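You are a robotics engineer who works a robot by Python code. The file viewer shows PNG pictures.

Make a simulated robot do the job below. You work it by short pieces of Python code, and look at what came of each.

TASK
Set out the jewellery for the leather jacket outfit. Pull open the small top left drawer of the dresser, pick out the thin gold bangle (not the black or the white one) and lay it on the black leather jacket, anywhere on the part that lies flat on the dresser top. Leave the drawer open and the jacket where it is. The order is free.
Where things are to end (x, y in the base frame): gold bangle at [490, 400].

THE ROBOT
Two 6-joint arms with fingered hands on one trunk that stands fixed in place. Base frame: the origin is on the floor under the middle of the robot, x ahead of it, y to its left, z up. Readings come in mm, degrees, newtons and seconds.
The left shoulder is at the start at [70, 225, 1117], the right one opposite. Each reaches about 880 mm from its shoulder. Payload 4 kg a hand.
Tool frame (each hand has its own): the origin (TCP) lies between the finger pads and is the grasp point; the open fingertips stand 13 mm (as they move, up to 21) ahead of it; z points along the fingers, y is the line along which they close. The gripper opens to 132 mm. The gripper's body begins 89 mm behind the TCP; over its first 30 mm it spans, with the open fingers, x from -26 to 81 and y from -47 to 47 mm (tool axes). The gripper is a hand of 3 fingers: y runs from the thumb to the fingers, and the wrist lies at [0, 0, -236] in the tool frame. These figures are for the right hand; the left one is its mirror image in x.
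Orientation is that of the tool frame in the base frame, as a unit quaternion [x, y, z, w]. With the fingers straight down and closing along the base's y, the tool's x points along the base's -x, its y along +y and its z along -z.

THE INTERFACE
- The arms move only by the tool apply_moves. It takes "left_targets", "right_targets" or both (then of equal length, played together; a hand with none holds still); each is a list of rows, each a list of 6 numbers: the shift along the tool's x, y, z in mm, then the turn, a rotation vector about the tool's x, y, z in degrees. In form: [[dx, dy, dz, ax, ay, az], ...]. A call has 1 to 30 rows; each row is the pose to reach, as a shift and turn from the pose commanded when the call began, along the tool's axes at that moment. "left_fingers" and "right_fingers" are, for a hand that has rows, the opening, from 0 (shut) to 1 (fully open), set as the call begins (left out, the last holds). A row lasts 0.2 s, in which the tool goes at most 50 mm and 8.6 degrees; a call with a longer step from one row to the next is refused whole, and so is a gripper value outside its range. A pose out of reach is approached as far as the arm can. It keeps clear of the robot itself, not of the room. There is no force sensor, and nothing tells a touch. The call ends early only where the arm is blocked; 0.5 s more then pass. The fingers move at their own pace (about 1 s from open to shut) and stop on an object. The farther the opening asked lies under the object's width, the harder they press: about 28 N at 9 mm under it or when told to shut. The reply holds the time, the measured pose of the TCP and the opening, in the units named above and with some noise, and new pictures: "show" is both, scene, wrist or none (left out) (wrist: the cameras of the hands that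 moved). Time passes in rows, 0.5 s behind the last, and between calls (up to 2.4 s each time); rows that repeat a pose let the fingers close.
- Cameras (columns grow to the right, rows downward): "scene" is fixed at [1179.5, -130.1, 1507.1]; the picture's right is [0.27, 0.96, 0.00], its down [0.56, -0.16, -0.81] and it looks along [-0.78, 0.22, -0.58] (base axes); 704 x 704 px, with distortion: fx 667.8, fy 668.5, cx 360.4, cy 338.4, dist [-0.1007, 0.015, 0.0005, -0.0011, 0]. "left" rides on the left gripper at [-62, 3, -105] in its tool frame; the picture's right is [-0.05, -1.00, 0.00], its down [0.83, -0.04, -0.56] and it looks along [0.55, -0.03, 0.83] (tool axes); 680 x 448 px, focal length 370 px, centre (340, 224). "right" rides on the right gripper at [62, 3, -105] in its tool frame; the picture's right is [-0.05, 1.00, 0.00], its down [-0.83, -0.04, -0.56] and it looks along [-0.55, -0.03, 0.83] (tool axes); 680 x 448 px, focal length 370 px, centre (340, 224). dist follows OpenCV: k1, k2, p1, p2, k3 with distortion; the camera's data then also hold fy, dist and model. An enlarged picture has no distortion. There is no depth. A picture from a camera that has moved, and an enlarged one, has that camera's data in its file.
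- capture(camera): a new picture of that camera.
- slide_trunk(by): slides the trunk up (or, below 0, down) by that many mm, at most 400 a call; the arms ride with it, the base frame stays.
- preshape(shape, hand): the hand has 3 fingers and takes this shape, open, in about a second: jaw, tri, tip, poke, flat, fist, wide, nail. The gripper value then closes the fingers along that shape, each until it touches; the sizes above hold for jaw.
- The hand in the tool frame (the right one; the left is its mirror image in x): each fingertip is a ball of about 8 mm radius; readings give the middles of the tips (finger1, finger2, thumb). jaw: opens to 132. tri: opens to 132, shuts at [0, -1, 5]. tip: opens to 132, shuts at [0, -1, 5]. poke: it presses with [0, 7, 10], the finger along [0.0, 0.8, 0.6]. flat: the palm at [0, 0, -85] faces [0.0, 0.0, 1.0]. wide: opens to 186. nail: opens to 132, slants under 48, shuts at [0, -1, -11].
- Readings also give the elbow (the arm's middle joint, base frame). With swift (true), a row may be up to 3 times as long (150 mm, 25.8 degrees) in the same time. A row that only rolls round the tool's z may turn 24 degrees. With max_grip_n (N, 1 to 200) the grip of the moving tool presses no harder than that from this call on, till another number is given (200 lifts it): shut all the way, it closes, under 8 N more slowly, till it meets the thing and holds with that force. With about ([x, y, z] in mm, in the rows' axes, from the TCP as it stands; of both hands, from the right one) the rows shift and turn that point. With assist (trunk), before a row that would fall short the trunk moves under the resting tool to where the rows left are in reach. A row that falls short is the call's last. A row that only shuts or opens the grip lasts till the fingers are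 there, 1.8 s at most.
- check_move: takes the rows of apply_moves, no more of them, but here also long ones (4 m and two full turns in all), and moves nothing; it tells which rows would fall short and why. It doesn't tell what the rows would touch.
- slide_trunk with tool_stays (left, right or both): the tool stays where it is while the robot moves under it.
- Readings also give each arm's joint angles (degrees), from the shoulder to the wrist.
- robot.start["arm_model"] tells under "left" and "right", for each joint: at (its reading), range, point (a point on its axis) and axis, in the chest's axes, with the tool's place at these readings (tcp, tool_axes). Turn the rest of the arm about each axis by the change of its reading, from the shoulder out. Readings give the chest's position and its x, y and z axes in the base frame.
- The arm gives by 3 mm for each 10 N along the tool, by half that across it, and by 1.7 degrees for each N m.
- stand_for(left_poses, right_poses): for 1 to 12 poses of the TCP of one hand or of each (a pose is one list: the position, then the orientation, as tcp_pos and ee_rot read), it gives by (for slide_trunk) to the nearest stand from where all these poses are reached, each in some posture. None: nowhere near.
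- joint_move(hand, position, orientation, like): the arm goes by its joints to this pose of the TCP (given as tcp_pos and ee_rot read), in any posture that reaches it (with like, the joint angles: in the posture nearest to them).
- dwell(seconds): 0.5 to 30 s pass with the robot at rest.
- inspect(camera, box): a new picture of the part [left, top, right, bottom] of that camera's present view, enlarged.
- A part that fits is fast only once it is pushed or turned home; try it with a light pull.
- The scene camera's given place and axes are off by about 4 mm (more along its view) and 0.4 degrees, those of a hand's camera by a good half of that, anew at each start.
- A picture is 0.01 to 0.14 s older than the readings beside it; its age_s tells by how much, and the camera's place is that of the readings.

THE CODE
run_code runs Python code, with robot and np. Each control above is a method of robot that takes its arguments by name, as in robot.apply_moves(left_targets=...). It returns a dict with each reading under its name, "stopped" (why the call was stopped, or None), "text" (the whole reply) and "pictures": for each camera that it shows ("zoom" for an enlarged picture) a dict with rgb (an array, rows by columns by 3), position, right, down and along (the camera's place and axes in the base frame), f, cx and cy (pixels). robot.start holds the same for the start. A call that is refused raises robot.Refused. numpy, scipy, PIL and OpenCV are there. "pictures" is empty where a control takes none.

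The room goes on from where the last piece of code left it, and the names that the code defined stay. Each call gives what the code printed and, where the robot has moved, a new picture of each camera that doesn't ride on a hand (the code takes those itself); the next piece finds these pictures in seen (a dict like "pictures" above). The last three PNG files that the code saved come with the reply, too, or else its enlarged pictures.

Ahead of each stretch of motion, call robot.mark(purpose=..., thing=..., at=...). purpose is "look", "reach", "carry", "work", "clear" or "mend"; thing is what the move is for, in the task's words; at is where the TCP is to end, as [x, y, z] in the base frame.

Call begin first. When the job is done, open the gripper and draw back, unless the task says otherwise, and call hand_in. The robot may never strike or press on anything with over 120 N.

Request:
begin()

```text
The code runs in /workdir/runs/start0.
t: 0.0
left_tcp_pos: [496.7, 378.3, 1194.7]
left_ee_rot: [0.003, 1.0, 0.001, 0.0]
left_finger_gap: 131.8
left_shape: jaw
left_fingertips: [[-12.4, 74.4, 4.9], [12.2, 74.5, 4.6], [-0.4, -74.9, 3.7]]
left_joint angles: [169.6, 21.4, 0.0, 77.8, -21.0, -89.9, 85.3]
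left_elbow: [154.6, 343.6, 1407.7]
right_tcp_pos: [669.1, -224.1, 1121.7]
right_ee_rot: [0.0, 1.0, 0.0, 0.009]
right_finger_gap: 131.8
right_shape: jaw
right_fingertips: [[12.2, 74.2, 4.3], [-11.7, 73.3, 4.9], [-0.3, -74.9, 3.7]]
right_joint angles: [134.1, 0.0, 0.0, 40.5, 0.0, -91.4, -90.0]
right_elbow: [326.0, -224.7, 1317.4]
trunk travel left (down, up): [-650.0, 190.0]
chest position: [21.9, 0.6, 1116.2]
chest axes: [[0.9998, -0.0001, -0.0191], [0.0001, 1.0, 0.0], [0.0191, 0.0, 0.9998]]
at 0 s; pictures: scene
```

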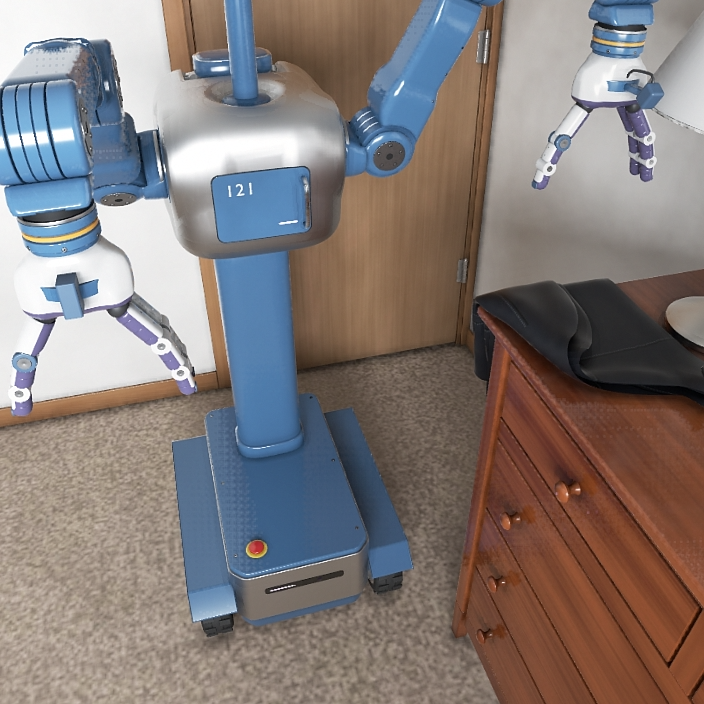

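```python
import numpy as np, cv2
from PIL import Image
print(robot.start.keys())
print(robot.start["arm_model"])
pl = robot.capture(camera="left")
pr = robot.capture(camera="right")
print(pl['text'])
for k,v in pl['pictures']['left'].items():
    if k!='rgb': print(k,v)
for k,v in robot.start['pictures']['scene'].items():
    if k!='rgb': print(k,v)
Image.fromarray(pl['pictures']['left']['rgb']).save('l.png')
Image.fromarray(pr['pictures']['right']['rgb']).save('r.png')
z=robot.inspect(camera="scene", box=[440,260,704,704])
Image.fromarray(z['pictures']['zoom']['rgb']).save('z.png')
```

```text
dict_keys(['stopped', 'text', 't', 'left_tcp_pos', 'left_ee_rot', 'left_finger_gap', 'left_shape', 'left_fingertips', 'left_joint angles', 'left_elbow', 'right_tcp_pos', 'right_ee_rot', 'right_finger_gap', 'right_shape', 'right_fingertips', 'right_joint angles', 'right_elbow', 'trunk travel left (down, up)', 'chest position', 'chest axes', 'pictures', 'arm_model'])
{'left': {'at': [169.6, 21.37, 0.0, 77.79, -21.0, -89.87, 85.3], 'range': [[-66.0, 170.0], [-23.0, 147.0], [0.0, 0.0], [2.0, 144.0], [-164.0, 164.0], [-115.0, 115.0], [-172.0, 172.0]], 'point': [[48.6, 155.0, 1.4], [48.6, 225.0, 1.4], [63.2, 260.2, 90.3], [126.8, 342.5, 292.9], [226.2, 361.0, 324.6], [441.3, 377.7, 332.4], [443.4, 377.7, 277.4]], 'axis': [[0.0, -1.0, 0.0], [-0.9868, 0.0, 0.1618], [0.0, 0.0, 0.0], [-0.059, 0.9312, -0.3596], [-0.9964, -0.0771, -0.0362], [0.0771, -0.997, 0.0015], [-0.0384, -0.0015, 0.9993]], 'slides': [False, False, False, False, False, False, False], 'tcp': [450.3, 378.0, 96.2], 'tool_axes': [[-0.9993, 0.0048, -0.0384], [0.0047, 1.0, 0.0016], [0.0384, 0.0015, -0.9993]]}, 'right': {'at': [134.09, -0.02, 0.0, 40.47, 0.02, -91.41, -89.98], 'range': [[-66.0, 170.0], [-23.0, 147.0], [0.0, 0.0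], [2.0, 144.0], [-164.0, 164.0], [-115.0, 115.0], [-172.0, 172.0]], 'point': [[48.6, -155.0, 1.4], [48.6, -225.0, 1.4], [116.8, -225.0, 70.0], [297.3, -224.9, 209.0], [396.0, -224.9, 247.3], [611.2, -224.8, 265.0], [614.3, -224.8, 210.1]], 'axis': [[0.0, -1.0, 0.0], [0.7094, 0.0, -0.7048], [0.0, 0.0, 0.0], [-0.0003, 1.0, -0.0003], [0.9966, 0.0003, 0.0822], [0.0003, -1.0, -0.0001], [0.0576, 0.0002, -0.9983]], 'slides': [False, False, False, False, False, False, False], 'tcp': [624.8, -224.8, 29.0], 'tool_axes': [[-0.9983, 0.0001, -0.0576], [0.0001, 1.0, 0.0002], [0.0576, 0.0002, -0.9983]]}}
taken
position [ 559.2  380.4 1299.7]
right [ 0.0472 -0.9989 -0.002 ]
down [-0.8315 -0.0404  0.5541]
along [-0.5535 -0.0245 -0.8325]
f 370.4
cx 340.0
cy 224.0
age_s 0.09
position [1179.5 -130.1 1507.1]
right [0.2743 0.9616 0.    ]
down [ 0.5609 -0.16   -0.8123]
along [-0.7811  0.2228 -0.5833]
f 667.8
cx 360.4
cy 338.4
fy 668.5
dist [-0.1007  0.015   0.0005 -0.0011  0.    ]
model radial
age_s 0.083
at 0 s; pictures: l.png, r.png, z.png
```

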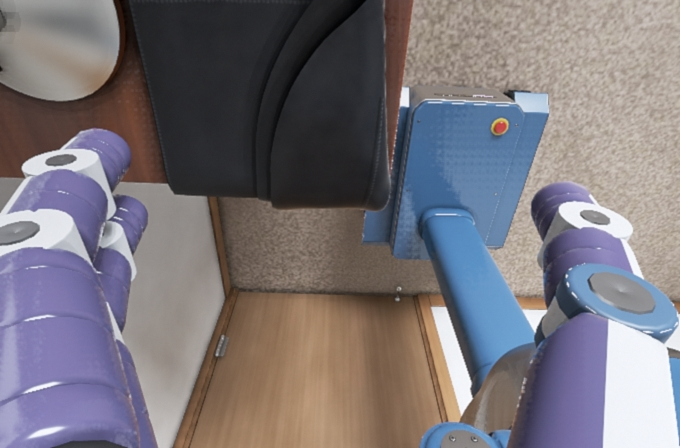

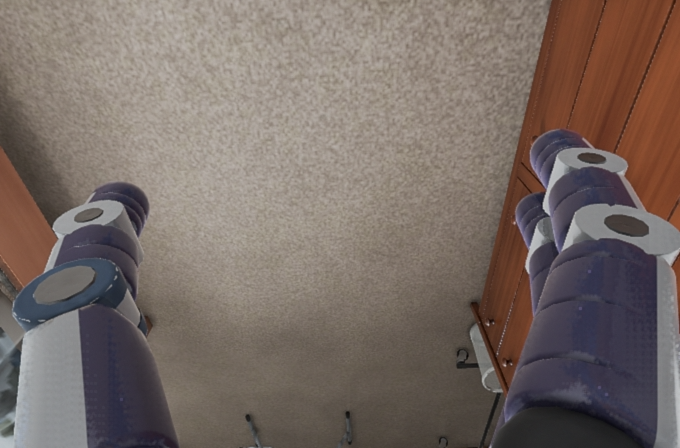

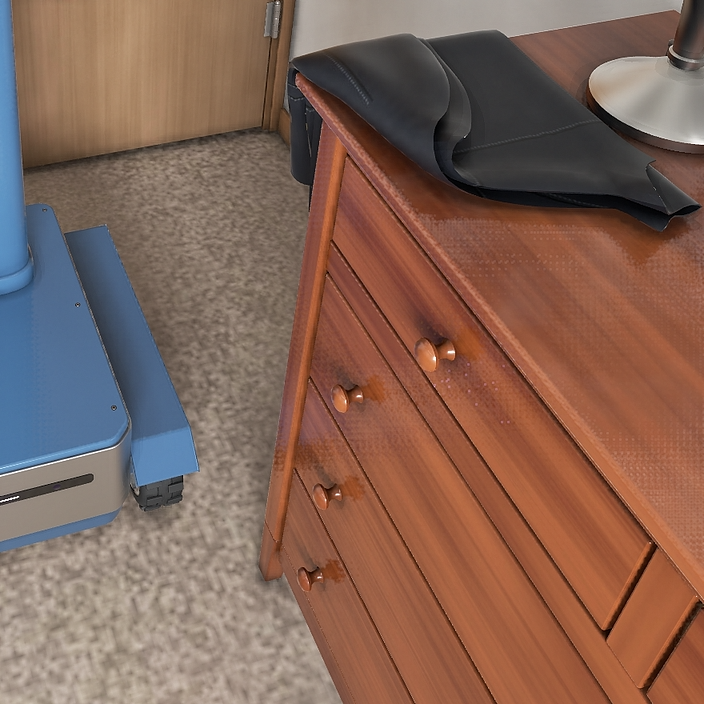

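```python
from scipy.spatial.transform import Rotation as R
def ray(p,u,v):
    if p.get('dist') is not None:
        K=np.array([[p['f'],0,p['cx']],[0,p.get('fy',p['f']),p['cy']],[0,0,1]])
        x,y=cv2.undistortPoints(np.array([[[u,v]]],float),K,np.array(p['dist'],float))[0,0]
    else:
        x=(u-p['cx'])/p['f']; y=(v-p['cy'])/p.get('fy',p['f'])
    d=np.array(p['right'])*x+np.array(p['down'])*y+np.array(p['along'])
    return np.array(p['position'],float), d/np.linalg.norm(d)
def hit(p,u,v,ax,val):
    o,d=ray(p,u,v); return o+d*(val-o[ax])/d[ax]
def tri(*obs):
    A=np.zeros((3,3));b=np.zeros(3);rs=[]
    for p,u,v in obs:
        o,d=ray(p,u,v);M=np.eye(3)-np.outer(d,d);A+=M;b+=M@o;rs.append((o,M))
    X=np.linalg.solve(A,b)
    return X,[float(np.linalg.norm(M@(X-o))) for o,M in rs]
def proj(p,X):
    q=np.array(X,float)-np.array(p['position']);z=q@p['along'];x=q@p['right']/z;y=q@p['down']/z
    if p.get('dist') is not None:
        k1,k2,p1,p2,k3=p['dist'];r2=x*x+y*y;s=1+k1*r2+k2*r2*r2+k3*r2**3
        x,y=x*s+2*p1*x*y+p2*(r2+2*x*x), y*s+p1*(r2+2*y*y)+2*p2*x*y
    return np.array([p['cx']+p['f']*x,p['cy']+p.get('fy',p['f'])*y])
S0=robot.start['pictures']['scene']; L0=pl['pictures']['left']; R0=pr['pictures']['right']
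za=robot.inspect(camera="scene", box=[460,250,620,410])['pictures']['zoom']
zb=robot.inspect(camera="left", box=[130,0,450,260])['pictures']['zoom']
zc=robot.inspect(camera="scene", box=[510,430,630,550])['pictures']['zoom']
for n,p in (('a',za),('b',zb),('c',zc)):
    Image.fromarray(p['rgb']).save(n+'.png'); print(n,p['rgb'].shape,{k:v for k,v in p.items() if k!='rgb'})
```

```text
a (704, 704, 3) {'position': array([1179.5, -130.1, 1507.1]), 'right': array([0.2743, 0.9616, 0.    ]), 'down': array([ 0.5609, -0.16  , -0.8123]), 'along': array([-0.7811,  0.2228, -0.5833]), 'f': 2854.4, 'cx': -426.8, 'cy': 388.8, 'age_s': 0.083}
b (448, 680, 3) {'position': array([ 559.2,  380.4, 1299.7]), 'right': array([ 0.0472, -0.9989, -0.002 ]), 'down': array([-0.8315, -0.0404,  0.5541]), 'along': array([-0.5535, -0.0245, -0.8325]), 'f': 638.3, 'cx': 426.2, 'cy': 386.0, 'age_s': 0.09}
c (704, 704, 3) {'position': array([1179.5, -130.1, 1507.1]), 'right': array([0.2743, 0.9616, 0.    ]), 'down': array([ 0.5609, -0.16  , -0.8123]), 'along': array([-0.7811,  0.2228, -0.5833]), 'f': 3712.1, 'cx': -837.9, 'cy': -508.0, 'age_s': 0.083}
at 0 s; pictures: a.png, b.png, c.png
```

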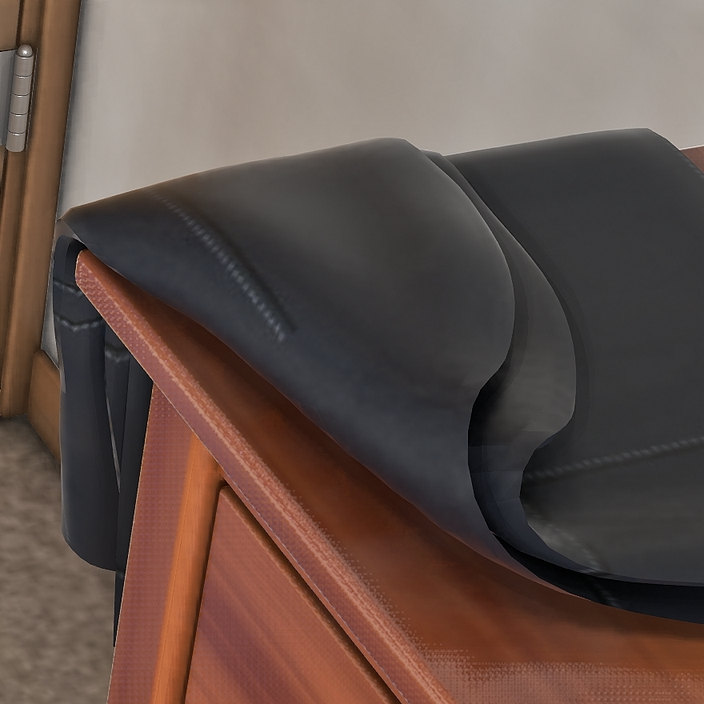

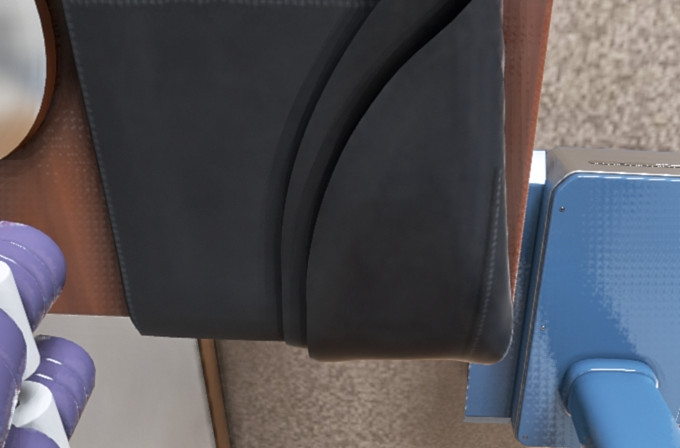

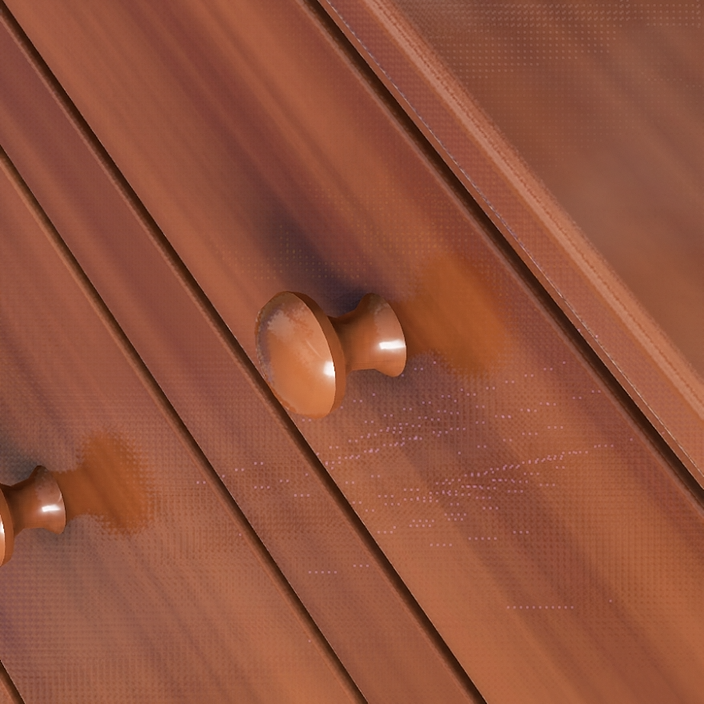

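```python
print(tri((za,681,150),(zb,128,316)))
print(tri((za,649,129),(zb,141,334)))
print(tri((za,80,255),(zb,511,322)))
print('bump', tri((za,400,138),(zb,312,358)))
for z in (800,820,850,880,900):
    print(z,'scene edge',hit(za,82,255,2,z).round(),hit(za,460,704,2,z).round(),hit(S0,704,578,2,z).round(),'left',hit(zb,552,0,2,z).round(),hit(zb,514,300,2,z).round(), 'end',hit(zb,40,313,2,z).round(),hit(S0,704,270,2,z).round())
print('foot',hit(S0,458,637,2,0))
```

```text
(array([348.88434331, 572.82079378, 913.44517799]), [1.1039930138740497, 1.1039930138740428])
(array([337.86449814, 564.2993411 , 918.27495203]), [1.3348503306563257, 1.3348503306563109])
(array([352.23010985, 310.61438693, 909.34608262]), [3.5692218728468856, 3.5692218728468603])
bump (array([334.81616832, 448.15714748, 932.21176425]), [1.2932857517521015, 1.2932857517520289])
800 scene edge [196. 391. 800.] [513. 399. 800.] [841. 412. 800.] left [542. 296. 800.] [320. 294. 800.] end [287. 707. 800.] [192. 935. 800.]
820 scene edge [224. 376. 820.] [532. 384. 820.] [851. 396. 820.] left [542. 300. 820.] [329. 298. 820.] end [298. 694. 820.] [220. 905. 820.]
850 scene edge [265. 354. 850.] [561. 362. 850.] [865. 373. 850.] left [543. 305. 850.] [344. 303. 850.] end [314. 674. 850.] [262. 860. 850.]
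880 scene edge [307. 332. 880.] [589. 339. 880.] [879. 350. 880.] left [544. 310. 880.] [358. 308. 880.] end [331. 655. 880.] [304. 815. 880.]
900 scene edge [335. 317. 900.] [608. 324. 900.] [889. 335. 900.] left [545. 313. 900.] [368. 311. 900.] end [342. 642. 900.] [332. 785. 900.]
foot [415.42633069 333.74983115   0.        ]
at 0 s; pictures: none, as the robot has not moved
```

```python
zd=robot.inspect(camera="scene", box=[420,560,540,680])['pictures']['zoom']
ze=robot.inspect(camera="scene", box=[480,350,704,704])['pictures']['zoom']
zf=robot.inspect(camera="right", box=[420,0,680,448])['pictures']['zoom']
for n,p in (('a',zd),('b',ze),('c',zf)):
    Image.fromarray(p['rgb']).save(n+'.png'); print(n,p['rgb'].shape,{k:v for k,v in p.items() if k!='rgb'})
```

```text
a (704, 704, 3) {'position': array([1179.5, -130.1, 1507.1]), 'right': array([0.2743, 0.9616, 0.    ]), 'down': array([ 0.5609, -0.16  , -0.8123]), 'along': array([-0.7811,  0.2228, -0.5833]), 'f': 3638.4, 'cx': -319.8, 'cy': -1220.0, 'age_s': 0.083}
b (704, 704, 3) {'position': array([1179.5, -130.1, 1507.1]), 'right': array([0.2743, 0.9616, 0.    ]), 'down': array([ 0.5609, -0.16  , -0.8123]), 'along': array([-0.7811,  0.2228, -0.5833]), 'f': 1249.9, 'cx': -25.0, 'cy': -21.8, 'age_s': 0.083}
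c (448, 680, 3) {'position': array([ 604.9, -221. , 1224.6]), 'right': array([ 5.080e-02,  9.987e-01, -3.000e-04]), 'down': array([ 0.8195, -0.0415,  0.5715]), 'along': array([ 0.5707, -0.0293, -0.8206]), 'f': 370.4, 'cx': 340.0, 'cy': 224.0, 'age_s': 0.088}
at 0 s; pictures: a.png, b.png, c.png
```

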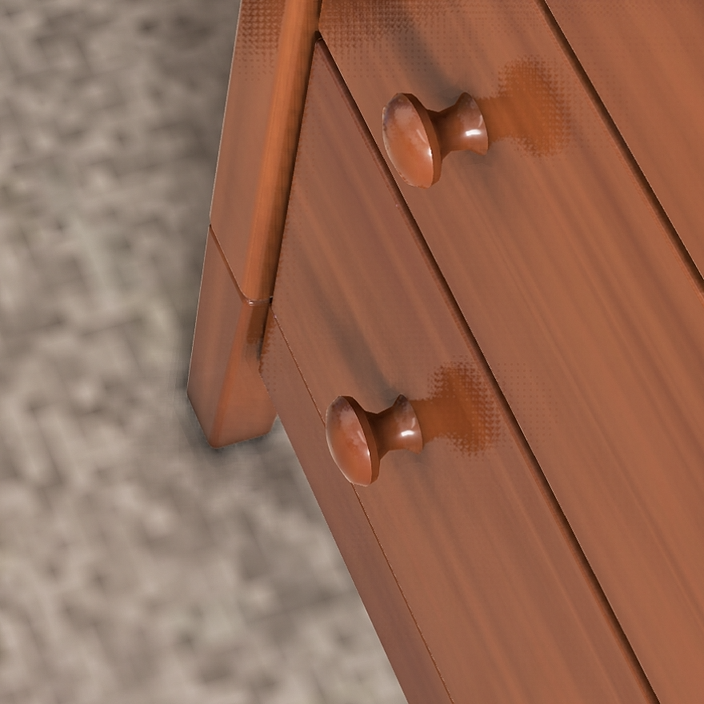

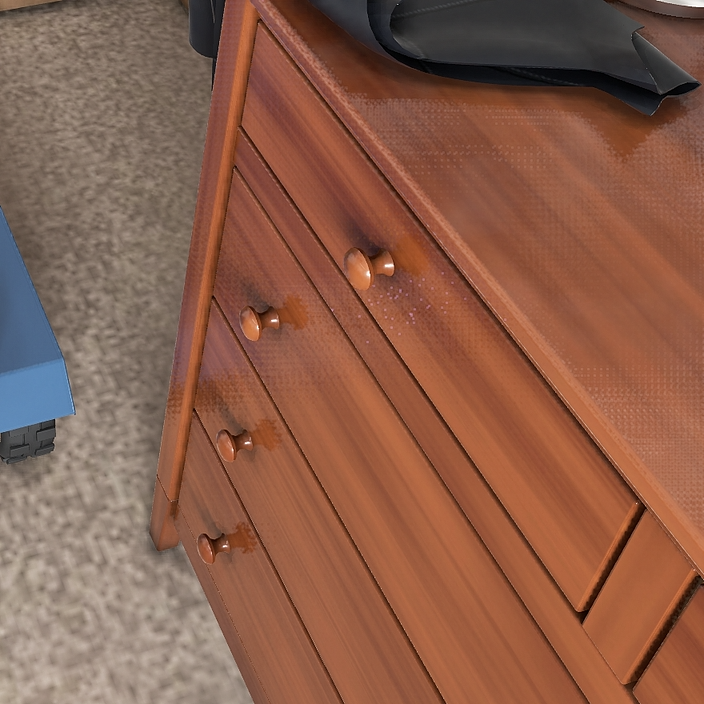

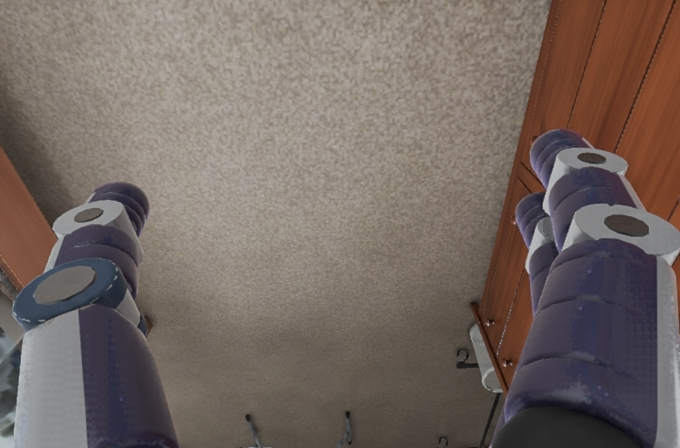

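```python
print('foot',hit(zd,187,394,2,0),hit(zd,214,448,2,0),hit(zd,272,432,2,0))
def hitpl(p,u,v,y0,ang):
    o,d=ray(p,u,v); n=np.array([-np.sin(ang),np.cos(ang),0]); 
    return o+d*((np.array([400,y0,0])-o)@n)/(d@n)
for ang in (0,1,2):
  for y0 in (325,335,345):
    a=np.radians(ang)
    print(ang,y0,'TL',hitpl(ze,259,21,y0,a).round(),'BL',hitpl(ze,241,126,y0,a).round(),'TR',hitpl(ze,637,503,y0,a).round(),'BR',hitpl(ze,578,611,y0,a).round(),'knobbase',hitpl(zc,383,335,y0,a).round())
# right cam lines
for y in (335,345,355):
    print(y,[hit(R0,u,v,1,y).round() for u,v in ((552,0),(522,150),(606,0),(570,120),(674,10),(623,135))])
```

```text
foot [3.90402487e+02 3.26303344e+02 2.27373675e-13] [416.69460211 328.05418864   0.        ] [416.84982108 355.15076123   0.        ]
0 325 TL [449. 325. 869.] BL [448. 325. 750.] TR [906. 325. 874.] BR [905. 325. 760.] knobbase [669. 325. 812.]
0 335 TL [433. 335. 855.] BL [432. 335. 734.] TR [899. 335. 861.] BR [899. 335. 743.] knobbase [658. 335. 797.]
0 345 TL [417. 345. 841.] BL [416. 345. 717.] TR [893. 345. 847.] BR [893. 345. 727.] knobbase [647. 345. 782.]
1 325 TL [448. 326. 868.] BL [447. 326. 749.] TR [900. 334. 862.] BR [900. 334. 746.] knobbase [664. 330. 805.]
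1 335 TL [432. 336. 854.] BL [431. 336. 733.] TR [894. 344. 849.] BR [894. 344. 729.] knobbase [653. 339. 790.]
1 345 TL [416. 345. 840.] BL [416. 345. 717.] TR [888. 354. 835.] BR [888. 354. 713.] knobbase [642. 349. 775.]
2 325 TL [446. 327. 867.] BL [446. 327. 748.] TR [895. 342. 850.] BR [895. 342. 731.] knobbase [659. 334. 798.]
2 335 TL [431. 336. 853.] BL [430. 336. 732.] TR [889. 352. 837.] BR [889. 352. 715.] knobbase [648. 344. 784.]
2 345 TL [416. 346. 840.] BL [415. 346. 716.] TR [883. 362. 823.] BR [883. 362. 699.] knobbase [638. 353. 769.]
335 [array([707., 335.,  82.]), array([1116.,  335.,  118.]), array([692., 335., 315.]), array([948., 335., 319.]), array([694., 335., 510.]), array([913., 335., 508.])]
345 [array([709., 345.,  61.]), array([1125.,  345.,   98.]), array([693., 345., 299.]), array([955., 345., 303.]), array([695., 345., 497.]), array([919., 345., 495.])]
355 [array([711., 355.,  41.]), array([1135.,  355.,   78.]), array([695., 355., 282.]), array([961., 355., 287.]), array([697., 355., 484.]), array([924., 355., 483.])]
at 0 s; pictures: none, as the robot has not moved
```

```python
from scipy.optimize import least_squares
AM=robot.start['arm_model']
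def fk(hand,q,cpos,cax):
    m=AM[hand]; Rm=np.eye(3); t=np.zeros(3); pts=[]
    for i in range(7):
        p=np.array(m['point'][i]); a=np.array(m['axis'][i])
        pts.append(Rm@p+t)
        if np.linalg.norm(a)<.5: continue
        Ri=R.from_rotvec(a/np.linalg.norm(a)*np.radians(q[i]-m['at'][i])).as_matrix()
        t=Rm@(p-Ri@p)+t; Rm=Rm@Ri
    C=np.array(cax).T; c=np.array(cpos)
    return C@(Rm@np.array(m['tcp'])+t)+c, C@Rm@np.array(m['tool_axes']).T, [C@p+c for p in pts]
st=robot.start
CP=np.array(st['chest position']); CA=st['chest axes']
for h in ('left','right'):
    P,M,pts=fk(h,st[h+'_joint angles'],CP,CA); print(P.round(1),R.from_matrix(M).as_quat().round(3),pts[3].round())
idx=[0,1,3,4,5,6]
def ik(hand,P,M,q0,dz=0,cp=None):
    rg=np.array(AM[hand]['range'])[idx]
    c=(CP if cp is None else np.array(cp))+[0,0,dz]
    def full(x):
        q=np.zeros(7);q[idx]=x;return q
    def f(x):
        p,m,_=fk(hand,full(x),c,CA)
        return np.r_[p-P,200*R.from_matrix(m@M.T).as_rotvec()]
    x0=np.clip(np.array(q0)[idx],rg[:,0]+.01,rg[:,1]-.01)
    s=least_squares(f,x0,bounds=(rg[:,0],rg[:,1]))
    q=full(s.x)
    return q,np.linalg.norm(s.fun),fk(hand,q,c,CA)[2]
Rdown=np.diag([-1.,1,-1])
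def Rknob(yaw,pitch): return (R.from_euler('z',-yaw,degrees=True)*R.from_euler('x',90-pitch,degrees=True)).as_matrix()@Rdown
for dz in (-100,-200,-300):
  for yaw in (10,15,20,30):
    for pitch in (0,15):
      out=[]
      q0=[110,-10,0,30,60,-70,-90]
      for y in (322,100):
        q,e,pts=ik('right',np.array([652,y,790.]),Rknob(yaw,pitch),q0,dz); q0=q
        out.append((q[idx].round().tolist(),round(e,1)))
      print(dz,yaw,pitch,out)
print('head',hit(zc,300,354,0,652),hit(zc,300,354,2,790))
```

```text
[ 473.8  378.6 1203.6] [0.002 1.    0.    0.009] [ 154.  343. 1407.]
[ 647.  -224.5 1133.2] [0.    1.    0.    0.019] [ 323. -224. 1320.]
-100 10 0 [([71.0, -23.0, 6.0, 96.0, -60.0, -117.0], np.float64(62.2)), ([68.0, -8.0, 2.0, 94.0, -79.0, -115.0], np.float64(31.4))]
-100 10 15 [([74.0, -23.0, 5.0, 83.0, -58.0, -105.0], np.float64(68.1)), ([74.0, -9.0, 2.0, 78.0, -77.0, -103.0], np.float64(43.7))]
-100 15 0 [([70.0, -23.0, 5.0, 98.0, -58.0, -118.0], np.float64(65.6)), ([67.0, -8.0, 2.0, 97.0, -77.0, -116.0], np.float64(43.4))]
-100 15 15 [([73.0, -23.0, 4.0, 84.0, -56.0, -105.0], np.float64(72.6)), ([74.0, -9.0, 2.0, 79.0, -75.0, -103.0], np.float64(56.1))]
-100 20 0 [([69.0, -23.0, 4.0, 99.0, -57.0, -119.0], np.float64(71.3)), ([66.0, -9.0, 2.0, 100.0, -75.0, -119.0], np.float64(55.2))]
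-100 20 15 [([72.0, -23.0, 3.0, 84.0, -54.0, -104.0], np.float64(79.0)), ([73.0, -9.0, 2.0, 81.0, -72.0, -103.0], np.float64(68.5))]
-100 30 0 [([66.0, -23.0, 2.0, 102.0, -54.0, -122.0], np.float64(87.7)), ([64.0, -10.0, 2.0, 107.0, -71.0, -125.0], np.float64(77.8))]
-100 30 15 [([71.0, -23.0, 2.0, 87.0, -51.0, -105.0], np.float64(96.2)), ([72.0, -10.0, 2.0, 84.0, -67.0, -103.0], np.float64(93.1))]
-200 10 0 [([79.0, -23.0, 3.0, 93.0, -63.0, -106.0], np.float64(64.6)), ([78.0, -8.0, 2.0, 93.0, -83.0, -105.0], np.float64(51.4))]
-200 10 15 [([83.0, -23.0, 3.0, 80.0, -62.0, -94.0], np.float64(71.5)), ([84.0, -9.0, 2.0, 76.0, -82.0, -92.0], np.float64(56.8))]
-200 15 0 [([78.0, -23.0, 2.0, 94.0, -61.0, -106.0], np.float64(71.0)), ([77.0, -9.0, 2.0, 94.0, -81.0, -106.0], np.float64(64.3))]
-200 15 15 [([83.0, -23.0, 2.0, 80.0, -61.0, -92.0], np.float64(77.9)), ([84.0, -9.0, 2.0, 76.0, -80.0, -91.0], np.float64(69.6))]
-200 20 0 [([77.0, -23.0, 2.0, 95.0, -59.0, -107.0], np.float64(79.2)), ([77.0, -9.0, 2.0, 96.0, -79.0, -107.0], np.float64(77.0))]
-200 20 15 [([82.0, -23.0, 2.0, 81.0, -59.0, -92.0], np.float64(86.1)), ([84.0, -9.0, 2.0, 76.0, -77.0, -90.0], np.float64(82.3))]
-200 30 0 [([77.0, -23.0, 2.0, 98.0, -56.0, -110.0], np.float64(99.4)), ([75.0, -9.0, 2.0, 101.0, -74.0, -111.0], np.float64(102.0))]
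-200 30 15 [([82.0, -23.0, 2.0, 81.0, -55.0, -90.0], np.float64(105.7)), ([84.0, -10.0, 2.0, 75.0, -73.0, -87.0], np.float64(107.7))]
-300 10 0 [([88.0, -23.0, 2.0, 91.0, -64.0, -94.0], np.float64(67.8)), ([88.0, -8.0, 2.0, 91.0, -85.0, -94.0], np.float64(60.4))]
-300 10 15 [([93.0, -23.0, 2.0, 79.0, -65.0, -82.0], np.float64(72.8)), ([95.0, -9.0, 2.0, 74.0, -85.0, -82.0], np.float64(58.2))]
-300 15 0 [([88.0, -23.0, 2.0, 92.0, -63.0, -94.0], np.float64(75.4)), ([88.0, -9.0, 2.0, 91.0, -83.0, -94.0], np.float64(73.7))]
-300 15 15 [([93.0, -23.0, 2.0, 78.0, -63.0, -81.0], np.float64(79.7)), ([95.0, -10.0, 2.0, 73.0, -83.0, -80.0], np.float64(70.8))]
-300 20 0 [([88.0, -23.0, 2.0, 92.0, -61.0, -95.0], np.float64(84.6)), ([88.0, -9.0, 2.0, 92.0, -80.0, -95.0], np.float64(86.9))]
-300 20 15 [([93.0, -23.0, 2.0, 78.0, -62.0, -79.0], np.float64(88.1)), ([96.0, -10.0, 2.0, 72.0, -81.0, -77.0], np.float64(83.4))]
-300 30 0 [([88.0, -23.0, 2.0, 93.0, -57.0, -95.0], np.float64(106.1)), ([87.0, -9.0, 2.0, 93.0, -75.0, -95.0], np.float64(113.2))]
-300 30 15 [([94.0, -23.0, 2.0, 76.0, -58.0, -76.0], np.float64(108.2)), ([97.0, -11.0, 2.0, 68.0, -76.0, -71.0], np.float64(107.8))]
head [652.         317.02787204 788.65519033] [652.98739262 316.19092273 790.        ]
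at 0 s; pictures: none, as the robot has not moved
```

```python
def pose(r,h): return np.array(r[h+'_tcp_pos'],float),R.from_quat(r[h+'_ee_rot']).as_matrix()
for h in ('left','right'):
    P,M=pose(st,h); Pm,Mm,pts=fk(h,st[h+'_joint angles'],CP,CA)
    for t in st[h+'_fingertips']:
        print(h,proj(S0,P+M@t).round(1),proj(S0,Pm+Mm@t).round(1))
zg=robot.inspect(camera="scene", box=[500,0,704,204])['pictures']['zoom']
im=zg['rgb'].copy()
P,M=pose(st,'left'); Pm,Mm,pts=fk('left',st['left_joint angles'],CP,CA)
for t in st['left_fingertips']:
    cv2.circle(im,tuple(int(round(x)) for x in proj(zg,P+M@t)),4,(0,255,0),-1)
    cv2.circle(im,tuple(int(round(x)) for x in proj(zg,Pm+Mm@t)),4,(255,0,0),-1)
Image.fromarray(im).save('a.png')
zh=robot.inspect(camera="scene", box=[0,230,220,450])['pictures']['zoom']
im=zh['rgb'].copy()
P,M=pose(st,'right'); Pm,Mm,pts=fk('right',st['right_joint angles'],CP,CA)
for t in st['right_fingertips']:
    cv2.circle(im,tuple(int(round(x)) for x in proj(zh,P+M@t)),4,(0,255,0),-1)
    cv2.circle(im,tuple(int(round(x)) for x in proj(zh,Pm+Mm@t)),4,(255,0,0),-1)
Image.fromarray(im).save('b.png')
```

```text
left [652.2 174.4] [643.3 161.3]
left [641.  167.2] [632.4 154.8]
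left [545.8 180.3] [538.2 166.7]
right [189.6 366.7] [185.8 344. ]
right [190.6 382.4] [186.5 358.4]
right [ 25.4 401.7] [ 24.1 377.1]
at 0 s; pictures: a.png, b.png
```

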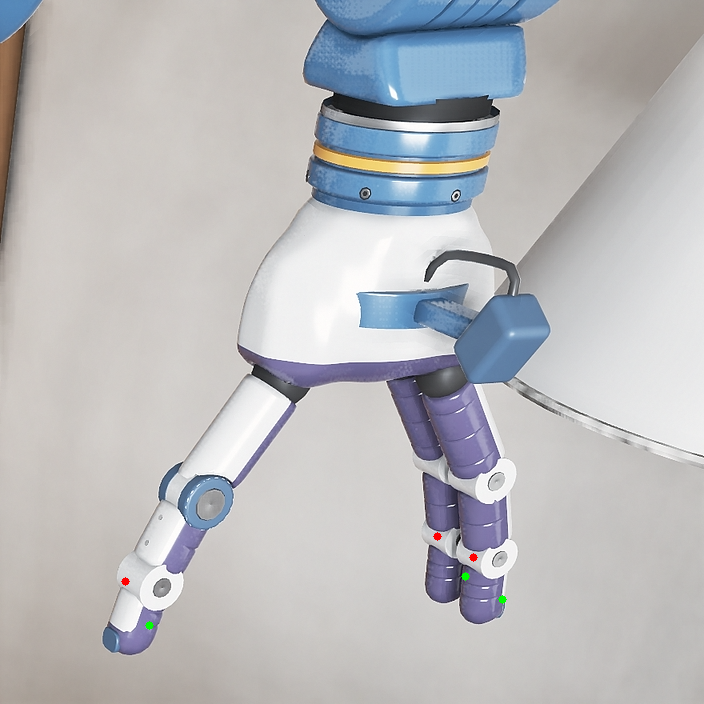

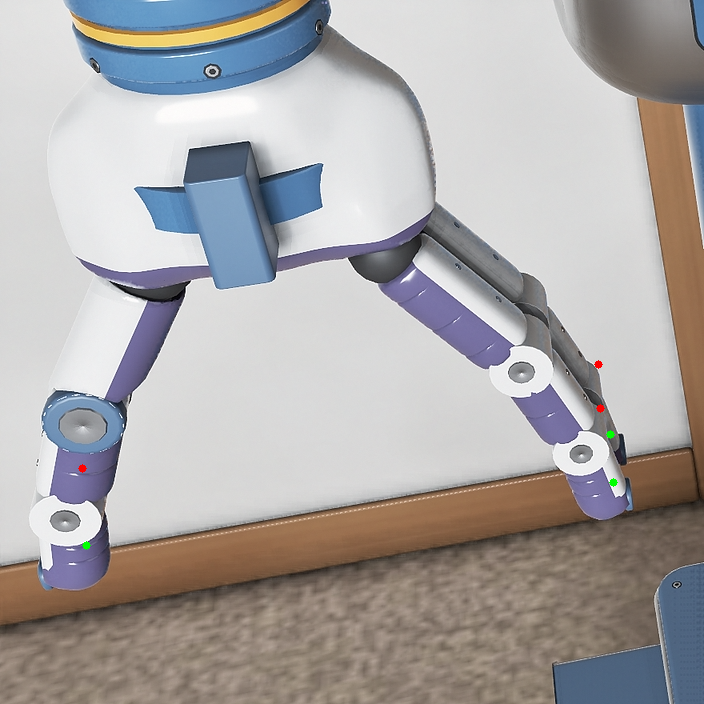

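```python
obs=[]
P,M=pose(st,'left'); T=[P+M@t for t in st['left_fingertips']]
obs+=[(zg,T[0],(481,603)),(zg,T[1],(443,584)),(zg,T[2],(133,633))]
P,M=pose(st,'right'); T=[P+M@t for t in st['right_fingertips']]
obs+=[(zh,T[1],(603,497)),(zh,T[2],(79,563))]
def corr(p,x):
    Rr=R.from_rotvec(np.radians(x[:3])).as_matrix(); q=dict(p)
    for k in ('right','down','along'): q[k]=Rr@p[k]
    q['position']=p['position']+x[3:6]; return q
def f(x):
    r=[(proj(corr(p,x),X)-uv)/4 for p,X,uv in obs]
    return np.r_[np.concatenate(r),x[:3]/0.3,x[3:]/3.5]
s=least_squares(f,np.zeros(6)); XS=s.x; print(XS.round(2),s.fun.round(1))
C=lambda p:corr(p,XS)
print(tri((C(za),681,150),(zb,128,316)))
print(tri((C(za),649,129),(zb,141,334)))
print('foot',hit(C(zd),187,394,2,0),hit(C(zd),214,448,2,0))
for z in (895,905,915):
    print(z,'scene edge',hit(C(za),82,255,2,z).round(),hit(C(za),460,704,2,z).round(),hit(C(S0),704,578,2,z).round(),'left',hit(zb,552,0,2,z).round(),hit(zb,514,300,2,z).round())
for ang in (0,1):
  for y0 in (335,345):
    a=np.radians(ang)
    print(ang,y0,'TL',hitpl(C(ze),259,21,y0,a).round(),'BL',hitpl(C(ze),241,126,y0,a).round(),'TR',hitpl(C(ze),637,503,y0,a).round(),'BR',hitpl(C(ze),578,611,y0,a).round(),'knobbase',hitpl(C(zc),383,335,y0,a).round())
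Rt=R.from_euler('y',1.1,degrees=True).as_matrix()
_fk=fk
def fk(hand,q,cpos,cax):
    P,M,pts=_fk(hand,q,cpos,cax); return Rt@P,Rt@M,[Rt@p for p in pts]
def Rk(yaw,pitch,roll): return Rknob(yaw,pitch)@R.from_euler('z',roll,degrees=True).as_matrix()
for dz in (0,-100,-200):
  for yaw,pitch in ((0,0),(15,0),(30,0),(45,0),(0,20),(0,40),(15,20),(15,40),(30,20),(30,40)):
      out=[]
      q0=[80,-10,0,50,-80,-90,90]
      for y in (322,220,120):
        q,e,pts=ik('left',np.array([652,y,790.]),Rk(yaw,pitch,0),q0,dz); q0=q
        out.append((q[idx].round().astype(int).tolist(),int(round(e))))
      print(dz,yaw,pitch,out)
```

```text
[-0.12  0.16 -0.41  1.16  0.73  3.14] [ 0.3  0.6  0.5 -0.3 -0.3  0.   0.1 -0.3 -0.3 -0.2 -0.4  0.5 -1.4  0.3
  0.2  0.9]
(array([354.2933354 , 572.66124562, 919.47497926]), [2.45757551044604, 2.457575510446165])
(array([343.92363882, 563.78847768, 924.93750873]), [2.1678132400894228, 2.1678132400892505])
foot [388.28750797 330.68187729   0.        ] [414.70677921 332.22755877   0.        ]
895 scene edge [324. 330. 895.] [602. 334. 895.] [888. 343. 895.] left [545. 312. 895.] [365. 311. 895.]
905 scene edge [338. 322. 905.] [611. 327. 905.] [893. 335. 905.] left [545. 314. 905.] [370. 312. 905.]
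915 scene edge [352. 315. 915.] [621. 319. 915.] [898. 327. 915.] left [546. 316. 915.] [375. 314. 915.]
0 335 TL [443. 335. 866.] BL [441. 335. 745.] TR [903. 335. 865.] BR [902. 335. 748.] knobbase [664. 335. 805.]
0 345 TL [427. 345. 852.] BL [425. 345. 729.] TR [897. 345. 851.] BR [896. 345. 732.] knobbase [653. 345. 790.]
1 335 TL [442. 336. 865.] BL [440. 336. 744.] TR [898. 344. 853.] BR [897. 344. 734.] knobbase [659. 340. 798.]
1 345 TL [426. 345. 851.] BL [425. 345. 728.] TR [892. 354. 839.] BR [891. 354. 718.] knobbase [648. 349. 783.]
0 0 0 [([66, -12, 11, -88, -99, 126], 13), ([67, -21, 11, -87, -104, 126], 32), ([64, -23, 6, -88, -103, 123], 96)]
0 15 0 [([82, -14, 47, -92, -91, 146], 0), ([70, -22, 22, -92, -99, 132], 0), ([58, -23, 4, -104, -97, 124], 79)]
0 30 0 [([90, -14, 70, -106, -85, 161], 0), ([84, -23, 56, -98, -90, 152], 8), ([52, -23, 2, -117, -92, 127], 66)]
0 45 0 [([93, -11, 83, -123, -85, 172], 4), ([91, -23, 76, -112, -85, 167], 6), ([49, -23, 2, -127, -88, 132], 63)]
0 0 20 [([87, -12, 39, -68, -86, 134], 0), ([73, -21, 11, -68, -98, 124], 6), ([74, -23, 6, -60, -98, 121], 69)]
0 0 40 [([102, -9, 56, -53, -67, 131], 0), ([97, -19, 44, -46, -77, 130], 0), ([78, -23, 4, -45, -96, 119], 29)]
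0 15 20 [([98, -14, 65, -79, -71, 146], 0), ([91, -23, 49, -70, -81, 138], 8), ([70, -23, 2, -69, -92, 114], 73)]
0 15 40 [([110, -10, 74, -66, -53, 136], 0), ([107, -22, 65, -53, -60, 132], 0), ([76, -23, 2, -49, -91, 108], 44)]
0 30 20 [([104, -14, 83, -97, -63, 159], 0), ([99, -23, 69, -83, -67, 149], 25), ([66, -23, 2, -79, -84, 112], 86)]
0 30 40 [([115, -9, 87, -86, -42, 145], 0), ([113, -23, 80, -66, -45, 137], 4), ([103, -23, 52, -43, -58, 111], 66)]
-100 0 0 [([90, -14, 40, -81, -101, 132], 0), ([75, -22, 11, -86, -110, 118], 6), ([72, -23, 6, -88, -110, 115], 92)]
-100 15 0 [([102, -16, 68, -88, -88, 148], 0), ([89, -23, 42, -84, -100, 134], 21), ([65, -23, 2, -103, -103, 115], 90)]
-100 30 0 [([108, -17, 86, -102, -81, 161], 0), ([98, -23, 66, -95, -89, 150], 40), ([60, -23, 2, -116, -98, 120], 93)]
-100 45 0 [([111, -14, 99, -120, -80, 172], 4), ([106, -23, 90, -115, -83, 170], 37), ([88, -23, 65, -123, -97, 159], 102)]
-100 0 20 [([105, -14, 56, -64, -84, 133], 0), ([98, -23, 39, -59, -96, 128], 0), ([83, -23, 5, -57, -106, 113], 70)]
-100 0 40 [([116, -10, 65, -49, -69, 125], 0), ([112, -21, 54, -41, -78, 125], 0), ([86, -23, 2, -42, -105, 112], 32)]
-100 15 20 [([114, -16, 77, -74, -69, 142], 0), ([106, -23, 55, -62, -81, 130], 28), ([81, -23, 2, -62, -100, 105], 83)]
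-100 15 40 [([124, -11, 81, -59, -54, 127], 0), ([121, -23, 72, -44, -61, 122], 5), ([86, -23, 2, -44, -100, 101], 53)]
-100 30 20 [([121, -17, 93, -92, -58, 153], 0), ([116, -23, 78, -74, -60, 138], 48), ([80, -23, 2, -65, -93, 99], 105)]
-100 30 40 [([129, -11, 94, -75, -41, 133], 0), ([128, -23, 86, -53, -43, 121], 16), ([119, -23, 59, -31, -60, 100], 74)]
-200 0 0 [([107, -15, 55, -77, -99, 131], 0), ([95, -23, 30, -78, -111, 119], 6), ([81, -23, 5, -88, -115, 105], 92)]
-200 15 0 [([117, -18, 78, -84, -85, 143], 0), ([102, -23, 48, -80, -100, 128], 39), ([76, -23, 2, -99, -108, 105], 101)]
-200 30 0 [([124, -20, 95, -98, -75, 156], 0), ([112, -23, 73, -92, -86, 145], 63), ([71, -23, 2, -111, -101, 110], 117)]
-200 45 0 [([128, -16, 109, -119, -73, 170], 0), ([124, -23, 103, -119, -75, 171], 57), ([110, -23, 91, -129, -91, 169], 127)]
-200 0 20 [([118, -15, 62, -61, -85, 126], 0), ([110, -23, 44, -55, -98, 121], 7), ([93, -23, 4, -55, -112, 105], 71)]
-200 0 40 [([127, -10, 65, -46, -75, 117], 0), ([123, -21, 55, -37, -83, 117], 0), ([96, -23, 2, -40, -112, 105], 32)]
-200 15 20 [([128, -17, 82, -69, -68, 132], 0), ([119, -23, 59, -56, -82, 120], 36), ([92, -23, 2, -57, -106, 97], 87)]
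-200 15 40 [([135, -11, 82, -52, -58, 115], 0), ([132, -23, 72, -38, -66, 111], 6), ([97, -23, 2, -40, -107, 94], 53)]
-200 30 20 [([136, -18, 98, -84, -54, 142], 0), ([132, -23, 82, -62, -56, 123], 55), ([92, -23, 2, -56, -100, 89], 110)]
-200 30 40 [([142, -11, 95, -63, -43, 115], 0), ([140, -23, 86, -41, -47, 105], 16), ([130, -23, 59, -24, -67, 90], 72)]
at 0 s; pictures: none, as the robot has not moved
```

```python
def Rz(z,xhint):
    z=np.array(z,float);z/=np.linalg.norm(z);x=np.array(xhint,float);x-=z*(x@z);x/=np.linalg.norm(x)
    return np.c_[x,np.cross(z,x),z]
def Rk2(lean,pitch):
    # pitch about base x, then lean about the knob's axis (base y)
    p=np.radians(pitch)
    M=Rz([0,np.cos(p),-np.sin(p)],[0,np.sin(p),np.cos(p)])
    return R.from_euler('y',-lean,degrees=True).as_matrix()@M
for dz in (0,-100):
  for pitch in (45,50,55,60):
    for lean in (0,10,20):
      M=Rk2(lean,pitch)
      q0=[110,-10,0,60,-50,-60,40]; first=None
      for y in range(322,40,-10):
        q,e,pts=ik('left',np.array([652,y,795.]),M,q0,dz)
        if e>1: break
        q0=q; ly=y
        if first is None: first=q
      print(dz,pitch,lean,M[:,2].round(2),'pull',322-ly,first[idx].round().astype(int).tolist(),q0[idx].round().astype(int).tolist())
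# lamp shade
print('lampbase',hit(C(S0),666,315,2,925).round(),hit(L0,120,20,2,925).round(),hit(L0,50,100,2,925).round())
for y in (500,550,600): print('shade edge',hit(C(zg),505,385,1,y).round())
```

```text
0 45 0 [ 0.    0.71 -0.71] pull 160 [106, -8, 60, -49, -63, 38] [96, -23, 38, -40, -80, 38]
0 45 10 [ 0.12  0.71 -0.7 ] pull 130 [110, -9, 70, -57, -54, 54] [106, -23, 58, -44, -65, 52]
0 45 20 [ 0.24  0.71 -0.66] pull 110 [112, -10, 79, -68, -48, 73] [110, -23, 70, -53, -55, 68]
0 50 0 [ 0.    0.64 -0.77] pull 170 [108, -6, 62, -45, -59, 35] [99, -23, 42, -34, -76, 37]
0 50 10 [ 0.13  0.64 -0.75] pull 140 [112, -7, 73, -55, -49, 51] [109, -23, 61, -40, -60, 50]
0 50 20 [ 0.26  0.64 -0.72] pull 110 [115, -8, 82, -68, -43, 72] [113, -22, 74, -51, -48, 67]
0 55 0 [ 0.    0.57 -0.82] pull 180 [110, -5, 64, -41, -56, 31] [102, -23, 45, -29, -72, 35]
0 55 10 [ 0.14  0.57 -0.81] pull 150 [115, -5, 75, -52, -45, 48] [111, -23, 64, -35, -55, 48]
0 55 20 [ 0.28  0.57 -0.77] pull 120 [117, -6, 84, -68, -37, 70] [116, -22, 77, -48, -43, 65]
0 60 0 [ 0.    0.5  -0.87] pull 200 [112, -3, 65, -37, -53, 27] [104, -23, 45, -24, -70, 33]
0 60 10 [ 0.15  0.5  -0.85] pull 160 [117, -3, 77, -48, -41, 43] [114, -22, 67, -30, -51, 44]
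0 60 20 [ 0.3   0.5  -0.81] pull 140 [119, -3, 87, -67, -32, 68] [118, -23, 79, -43, -38, 61]
-100 45 0 [ 0.    0.71 -0.71] pull 140 [119, -9, 66, -45, -66, 32] [113, -23, 51, -34, -79, 33]
-100 45 10 [ 0.12  0.71 -0.7 ] pull 110 [123, -10, 76, -51, -57, 46] [121, -23, 67, -38, -65, 45]
-100 45 20 [ 0.24  0.71 -0.66] pull 90 [126, -11, 85, -60, -49, 62] [125, -23, 79, -46, -54, 59]
-100 50 0 [ 0.    0.64 -0.77] pull 150 [121, -7, 67, -41, -64, 29] [115, -22, 53, -29, -76, 31]
-100 50 10 [ 0.13  0.64 -0.75] pull 120 [126, -8, 78, -48, -53, 42] [123, -22, 69, -34, -61, 42]
-100 50 20 [ 0.26  0.64 -0.72] pull 100 [129, -9, 87, -59, -45, 60] [128, -23, 81, -42, -49, 56]
-100 55 0 [ 0.    0.57 -0.82] pull 170 [122, -5, 68, -38, -62, 25] [116, -23, 53, -24, -75, 29]
-100 55 10 [ 0.14  0.57 -0.81] pull 140 [127, -5, 79, -45, -50, 38] [125, -23, 70, -28, -58, 38]
-100 55 20 [ 0.28  0.57 -0.77] pull 110 [131, -6, 89, -57, -40, 56] [130, -22, 83, -38, -45, 52]
-100 60 0 [ 0.    0.5  -0.87] pull 190 [124, -3, 69, -34, -60, 21] [117, -23, 52, -19, -74, 27]
-100 60 10 [ 0.15  0.5  -0.85] pull 150 [129, -3, 81, -41, -47, 34] [127, -22, 72, -23, -55, 35]
-100 60 20 [ 0.3   0.5  -0.81] pull 130 [133, -4, 90, -54, -36, 52] [132, -23, 84, -31, -41, 47]
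lampbase [473. 592. 925.] [518. 575. 925.] [444. 665. 925.]
shade edge [ 435.  500. 1252.]
shade edge [ 375.  550. 1231.]
shade edge [ 316.  600. 1211.]
at 0 s; pictures: none, as the robot has not moved
```

```python
from scipy.spatial.transform import Slerp
from scipy.interpolate import CubicSpline, PchipInterpolator
pts=np.array([hit(L0,u,v,2,922)[:2] for u,v in ((118,3),(121,30),(116,62),(100,88),(68,101),(30,96),(3,84))])
s=least_squares(lambda x:np.linalg.norm(pts-x[:2],axis=1)-x[2],[535,668,95]); print('lamp',s.x.round(),s.fun.round(1))
LC=s.x[:2]
o,d=ray(C(zg),505,385); t=((LC-o[:2])@d[:2])/(d[:2]@d[:2]); X=o+t*d; print('shade r',np.linalg.norm(X[:2]-LC),X)
for pitch in (58,62):
  for lean in (-5,-10,-15):
      M=Rk2(lean,pitch); q0=[110,-10,0,60,-50,-60,40]; first=None
      for y in range(322,0,-10):
        q,e,_=ik('left',np.array([652,y,795.]),M,q0,0)
        if e>1: break
        q0=q; ly=y
        if first is None: first=q
      print(pitch,lean,'pull',322-ly,first[idx].round().astype(int).tolist(),q0[idx].round().astype(int).tolist())
def rows_from(P0,M0,poses):
    return [[float(v) for v in np.r_[M0.T@(P-P0),np.degrees(R.from_matrix(M0.T@M).as_rotvec())]] for P,M in poses]
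def path(P0,M0,wps,vmax=40,wmax=7.0,ease=True,nmin=1):
    Ps=np.array([P0]+[w[0] for w in wps],float); Ms=R.from_matrix([M0]+[w[1] for w in wps])
    seg=[max(np.linalg.norm(Ps[i+1]-Ps[i])/vmax,np.degrees((Ms[i].inv()*Ms[i+1]).magnitude())/wmax,1e-3) for i in range(len(wps))]
    T=np.r_[0,np.cumsum(seg)]
    sp=PchipInterpolator(T,Ps); sl=Slerp(T,Ms)
    n=max(nmin,int(np.ceil(T[-1])))
    while True:
        w=np.ones(n)
        if ease and n>=4: w[0]=.55; w[-1]=.4; w[-2]=.75
        ts=np.minimum(np.cumsum(w)/w.sum()*T[-1],T[-1])
        out=[(sp(t),sl(t).as_matrix()) for t in ts]
        pp=[(P0,M0)]+out
        if all(np.linalg.norm(b[0]-a[0])<=min(48,vmax*1.15) and np.degrees(R.from_matrix(a[1].T@b[1]).magnitude())<=8.3 for a,b in zip(pp,pp[1:])): return out
        n+=1
MK=Rk2(-8,60)
G=np.array([655,324,795.])
P0,M0=pose(st,'left')
sl=Slerp([0,1],R.from_matrix([M0,MK]))
look=np.array([655,262,890.])
pp=path(P0,M0,[(np.array([585,290,1085.]),sl(.5).as_matrix()),(look,MK)])
print(len(pp)); q=st['left_joint angles']
for P,M in pp:
    q,e,pt=ik('left',P,M,q); print(P.round(),q[idx].round(),round(e,1),'elbow',pt[3].round(),'wrist',pt[5].round())
print(robot.check_move(left_targets=rows_from(P0,M0,pp))['text'])
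```

```text
lamp [529. 661.  86.] [ 0.8 -0.5 -1.1  0.3  0.7  0.1 -0.5]
shade r 184.0482541061625 [ 410.0115468   520.69628787 1243.28807371]
58 -5 pull 210 [108, -3, 57, -36, -61, 22] [94, -23, 27, -27, -84, 28]
58 -10 pull 180 [104, -3, 49, -33, -69, 16] [87, -19, 15, -28, -92, 21]
58 -15 pull 120 [98, -3, 37, -32, -78, 10] [87, -14, 15, -29, -93, 13]
62 -5 pull 230 [109, -2, 58, -32, -60, 19] [93, -23, 24, -23, -84, 27]
62 -10 pull 200 [105, -2, 49, -30, -68, 14] [86, -20, 11, -25, -93, 20]
62 -15 pull 140 [99, -1, 37, -28, -78, 8] [86, -14, 11, -25, -95, 13]
14
[ 505.  368. 1188.] [167.  19.  77. -20. -90.  82.] 0.0 elbow [ 194.  331. 1404.] wrist [ 510.  364. 1425.]
[ 520.  350. 1175.] [163.  15.  75. -17. -90.  75.] 0.0 elbow [ 217.  311. 1402.] wrist [ 534.  340. 1411.]
[ 534.  334. 1160.] [159.  12.  73. -16. -89.  69.] 0.0 elbow [ 238.  291. 1396.] wrist [ 556.  316. 1394.]
[ 548.  319. 1142.] [155.   8.  71. -15. -89.  62.] 0.0 elbow [ 259.  273. 1388.] wrist [ 577.  292. 1375.]
[ 562.  307. 1123.] [151.   6.  70. -14. -88.  56.] 0.0 elbow [ 278.  257. 1378.] wrist [ 596.  270. 1354.]
[ 575.  296. 1102.] [147.   3.  68. -14. -88.  51.] 0.0 elbow [ 297.  242. 1366.] wrist [ 614.  250. 1331.]
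[ 587.  289. 1081.] [143.   1.  66. -15. -87.  45.] 0.0 elbow [ 313.  230. 1352.] wrist [ 629.  232. 1306.]
[ 599.  282. 1056.] [139.  -1.  64. -16. -86.  40.] 0.0 elbow [ 329.  218. 1336.] wrist [ 642.  215. 1279.]
[ 611.  276. 1029.] [135.  -3.  62. -17. -84.  34.] 0.0 elbow [ 343.  208. 1318.] wrist [ 654.  198. 1248.]
[622. 271. 999.] [131.  -5.  61. -18. -82.  29.] 0.0 elbow [ 357.  198. 1299.] wrist [ 664.  182. 1214.]
[633. 266. 966.] [127.  -6.  59. -20. -79.  25.] 0.0 elbow [ 370.  189. 1277.] wrist [ 672.  168. 1178.]
[644. 263. 932.] [122.  -8.  57. -23. -77.  21.] 0.0 elbow [ 382.  182. 1253.] wrist [ 678.  155. 1139.]
[651. 262. 905.] [118.  -8.  55. -25. -75.  17.] 0.0 elbow [ 390.  178. 1233.] wrist [ 682.  147. 1109.]
[655. 262. 890.] [116.  -9.  54. -26. -74.  16.] 0.0 elbow [ 394.  176. 1222.] wrist [ 683.  144. 1093.]
every row is in reach
left fingertips at the last pose, as now bent (base frame): [[726.0, 253.0, 870.0], [728.0, 274.0, 882.0], [579.0, 263.0, 897.0]]
at 0 s; pictures: scene
```

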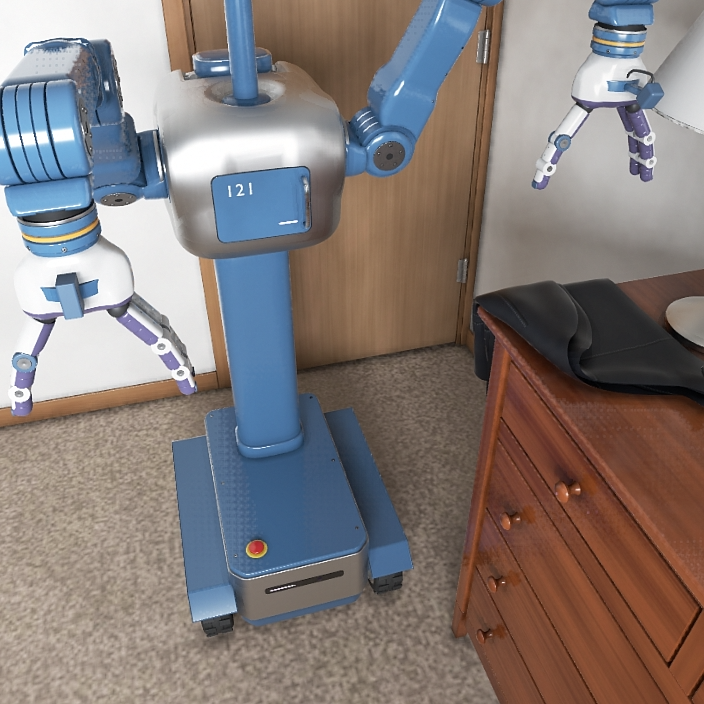

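```python
MK=Rk2(-4,62)
sl=Slerp([0,1],R.from_matrix([M0,MK]))
look=np.array([660,270,888.])
pp=path(P0,M0,[(np.array([590,290,1085.]),sl(.52).as_matrix()),(look,MK)])
robot.mark(purpose="reach",thing="knob of the small top left drawer",at=G.tolist())
r=robot.apply_moves(left_targets=rows_from(P0,M0,pp),left_fingers=0.52)
print(r['text'])
L1=robot.capture(camera="left")['pictures']['left']
Image.fromarray(L1['rgb']).save('a.png')
print(proj(L1,G))
```

```text
t: 4.0
left_tcp_pos: [658.4, 268.6, 889.1]
left_ee_rot: [0.691, 0.68, 0.146, -0.197]
left_finger_gap: 68.8
left_shape: jaw
left_fingertips: [[-12.0, 41.6, 4.6], [11.9, 41.6, 4.2], [0.3, -42.8, 4.2]]
left_joint angles: [118.6, -7.6, 0.0, 58.8, -25.9, -68.1, 17.3]
left_elbow: [366.2, 182.4, 1242.7]
right_tcp_pos: [668.6, -224.1, 1121.8]
right_ee_rot: [0.0, 1.0, 0.0, 0.013]
right_finger_gap: 131.8
right_shape: jaw
right_fingertips: [[12.2, 74.2, 4.3], [-11.7, 73.3, 4.9], [-0.3, -74.9, 3.7]]
right_joint angles: [134.7, 0.0, 0.0, 41.6, 0.0, -90.4, -90.0]
right_elbow: [319.1, -225.6, 1323.0]
left joints allow a turn about the tool's z of: [180.0, -150.0]
trunk travel left (down, up): [-650.0, 190.0]
chest position: [21.9, -0.3, 1116.0]
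chest axes: [[0.9998, -0.0001, -0.0191], [0.0001, 1.0, 0.0], [0.0191, 0.0, 0.9998]]
[334.53897215 116.50795677]
at 4 s; pictures: scene, a.png
```

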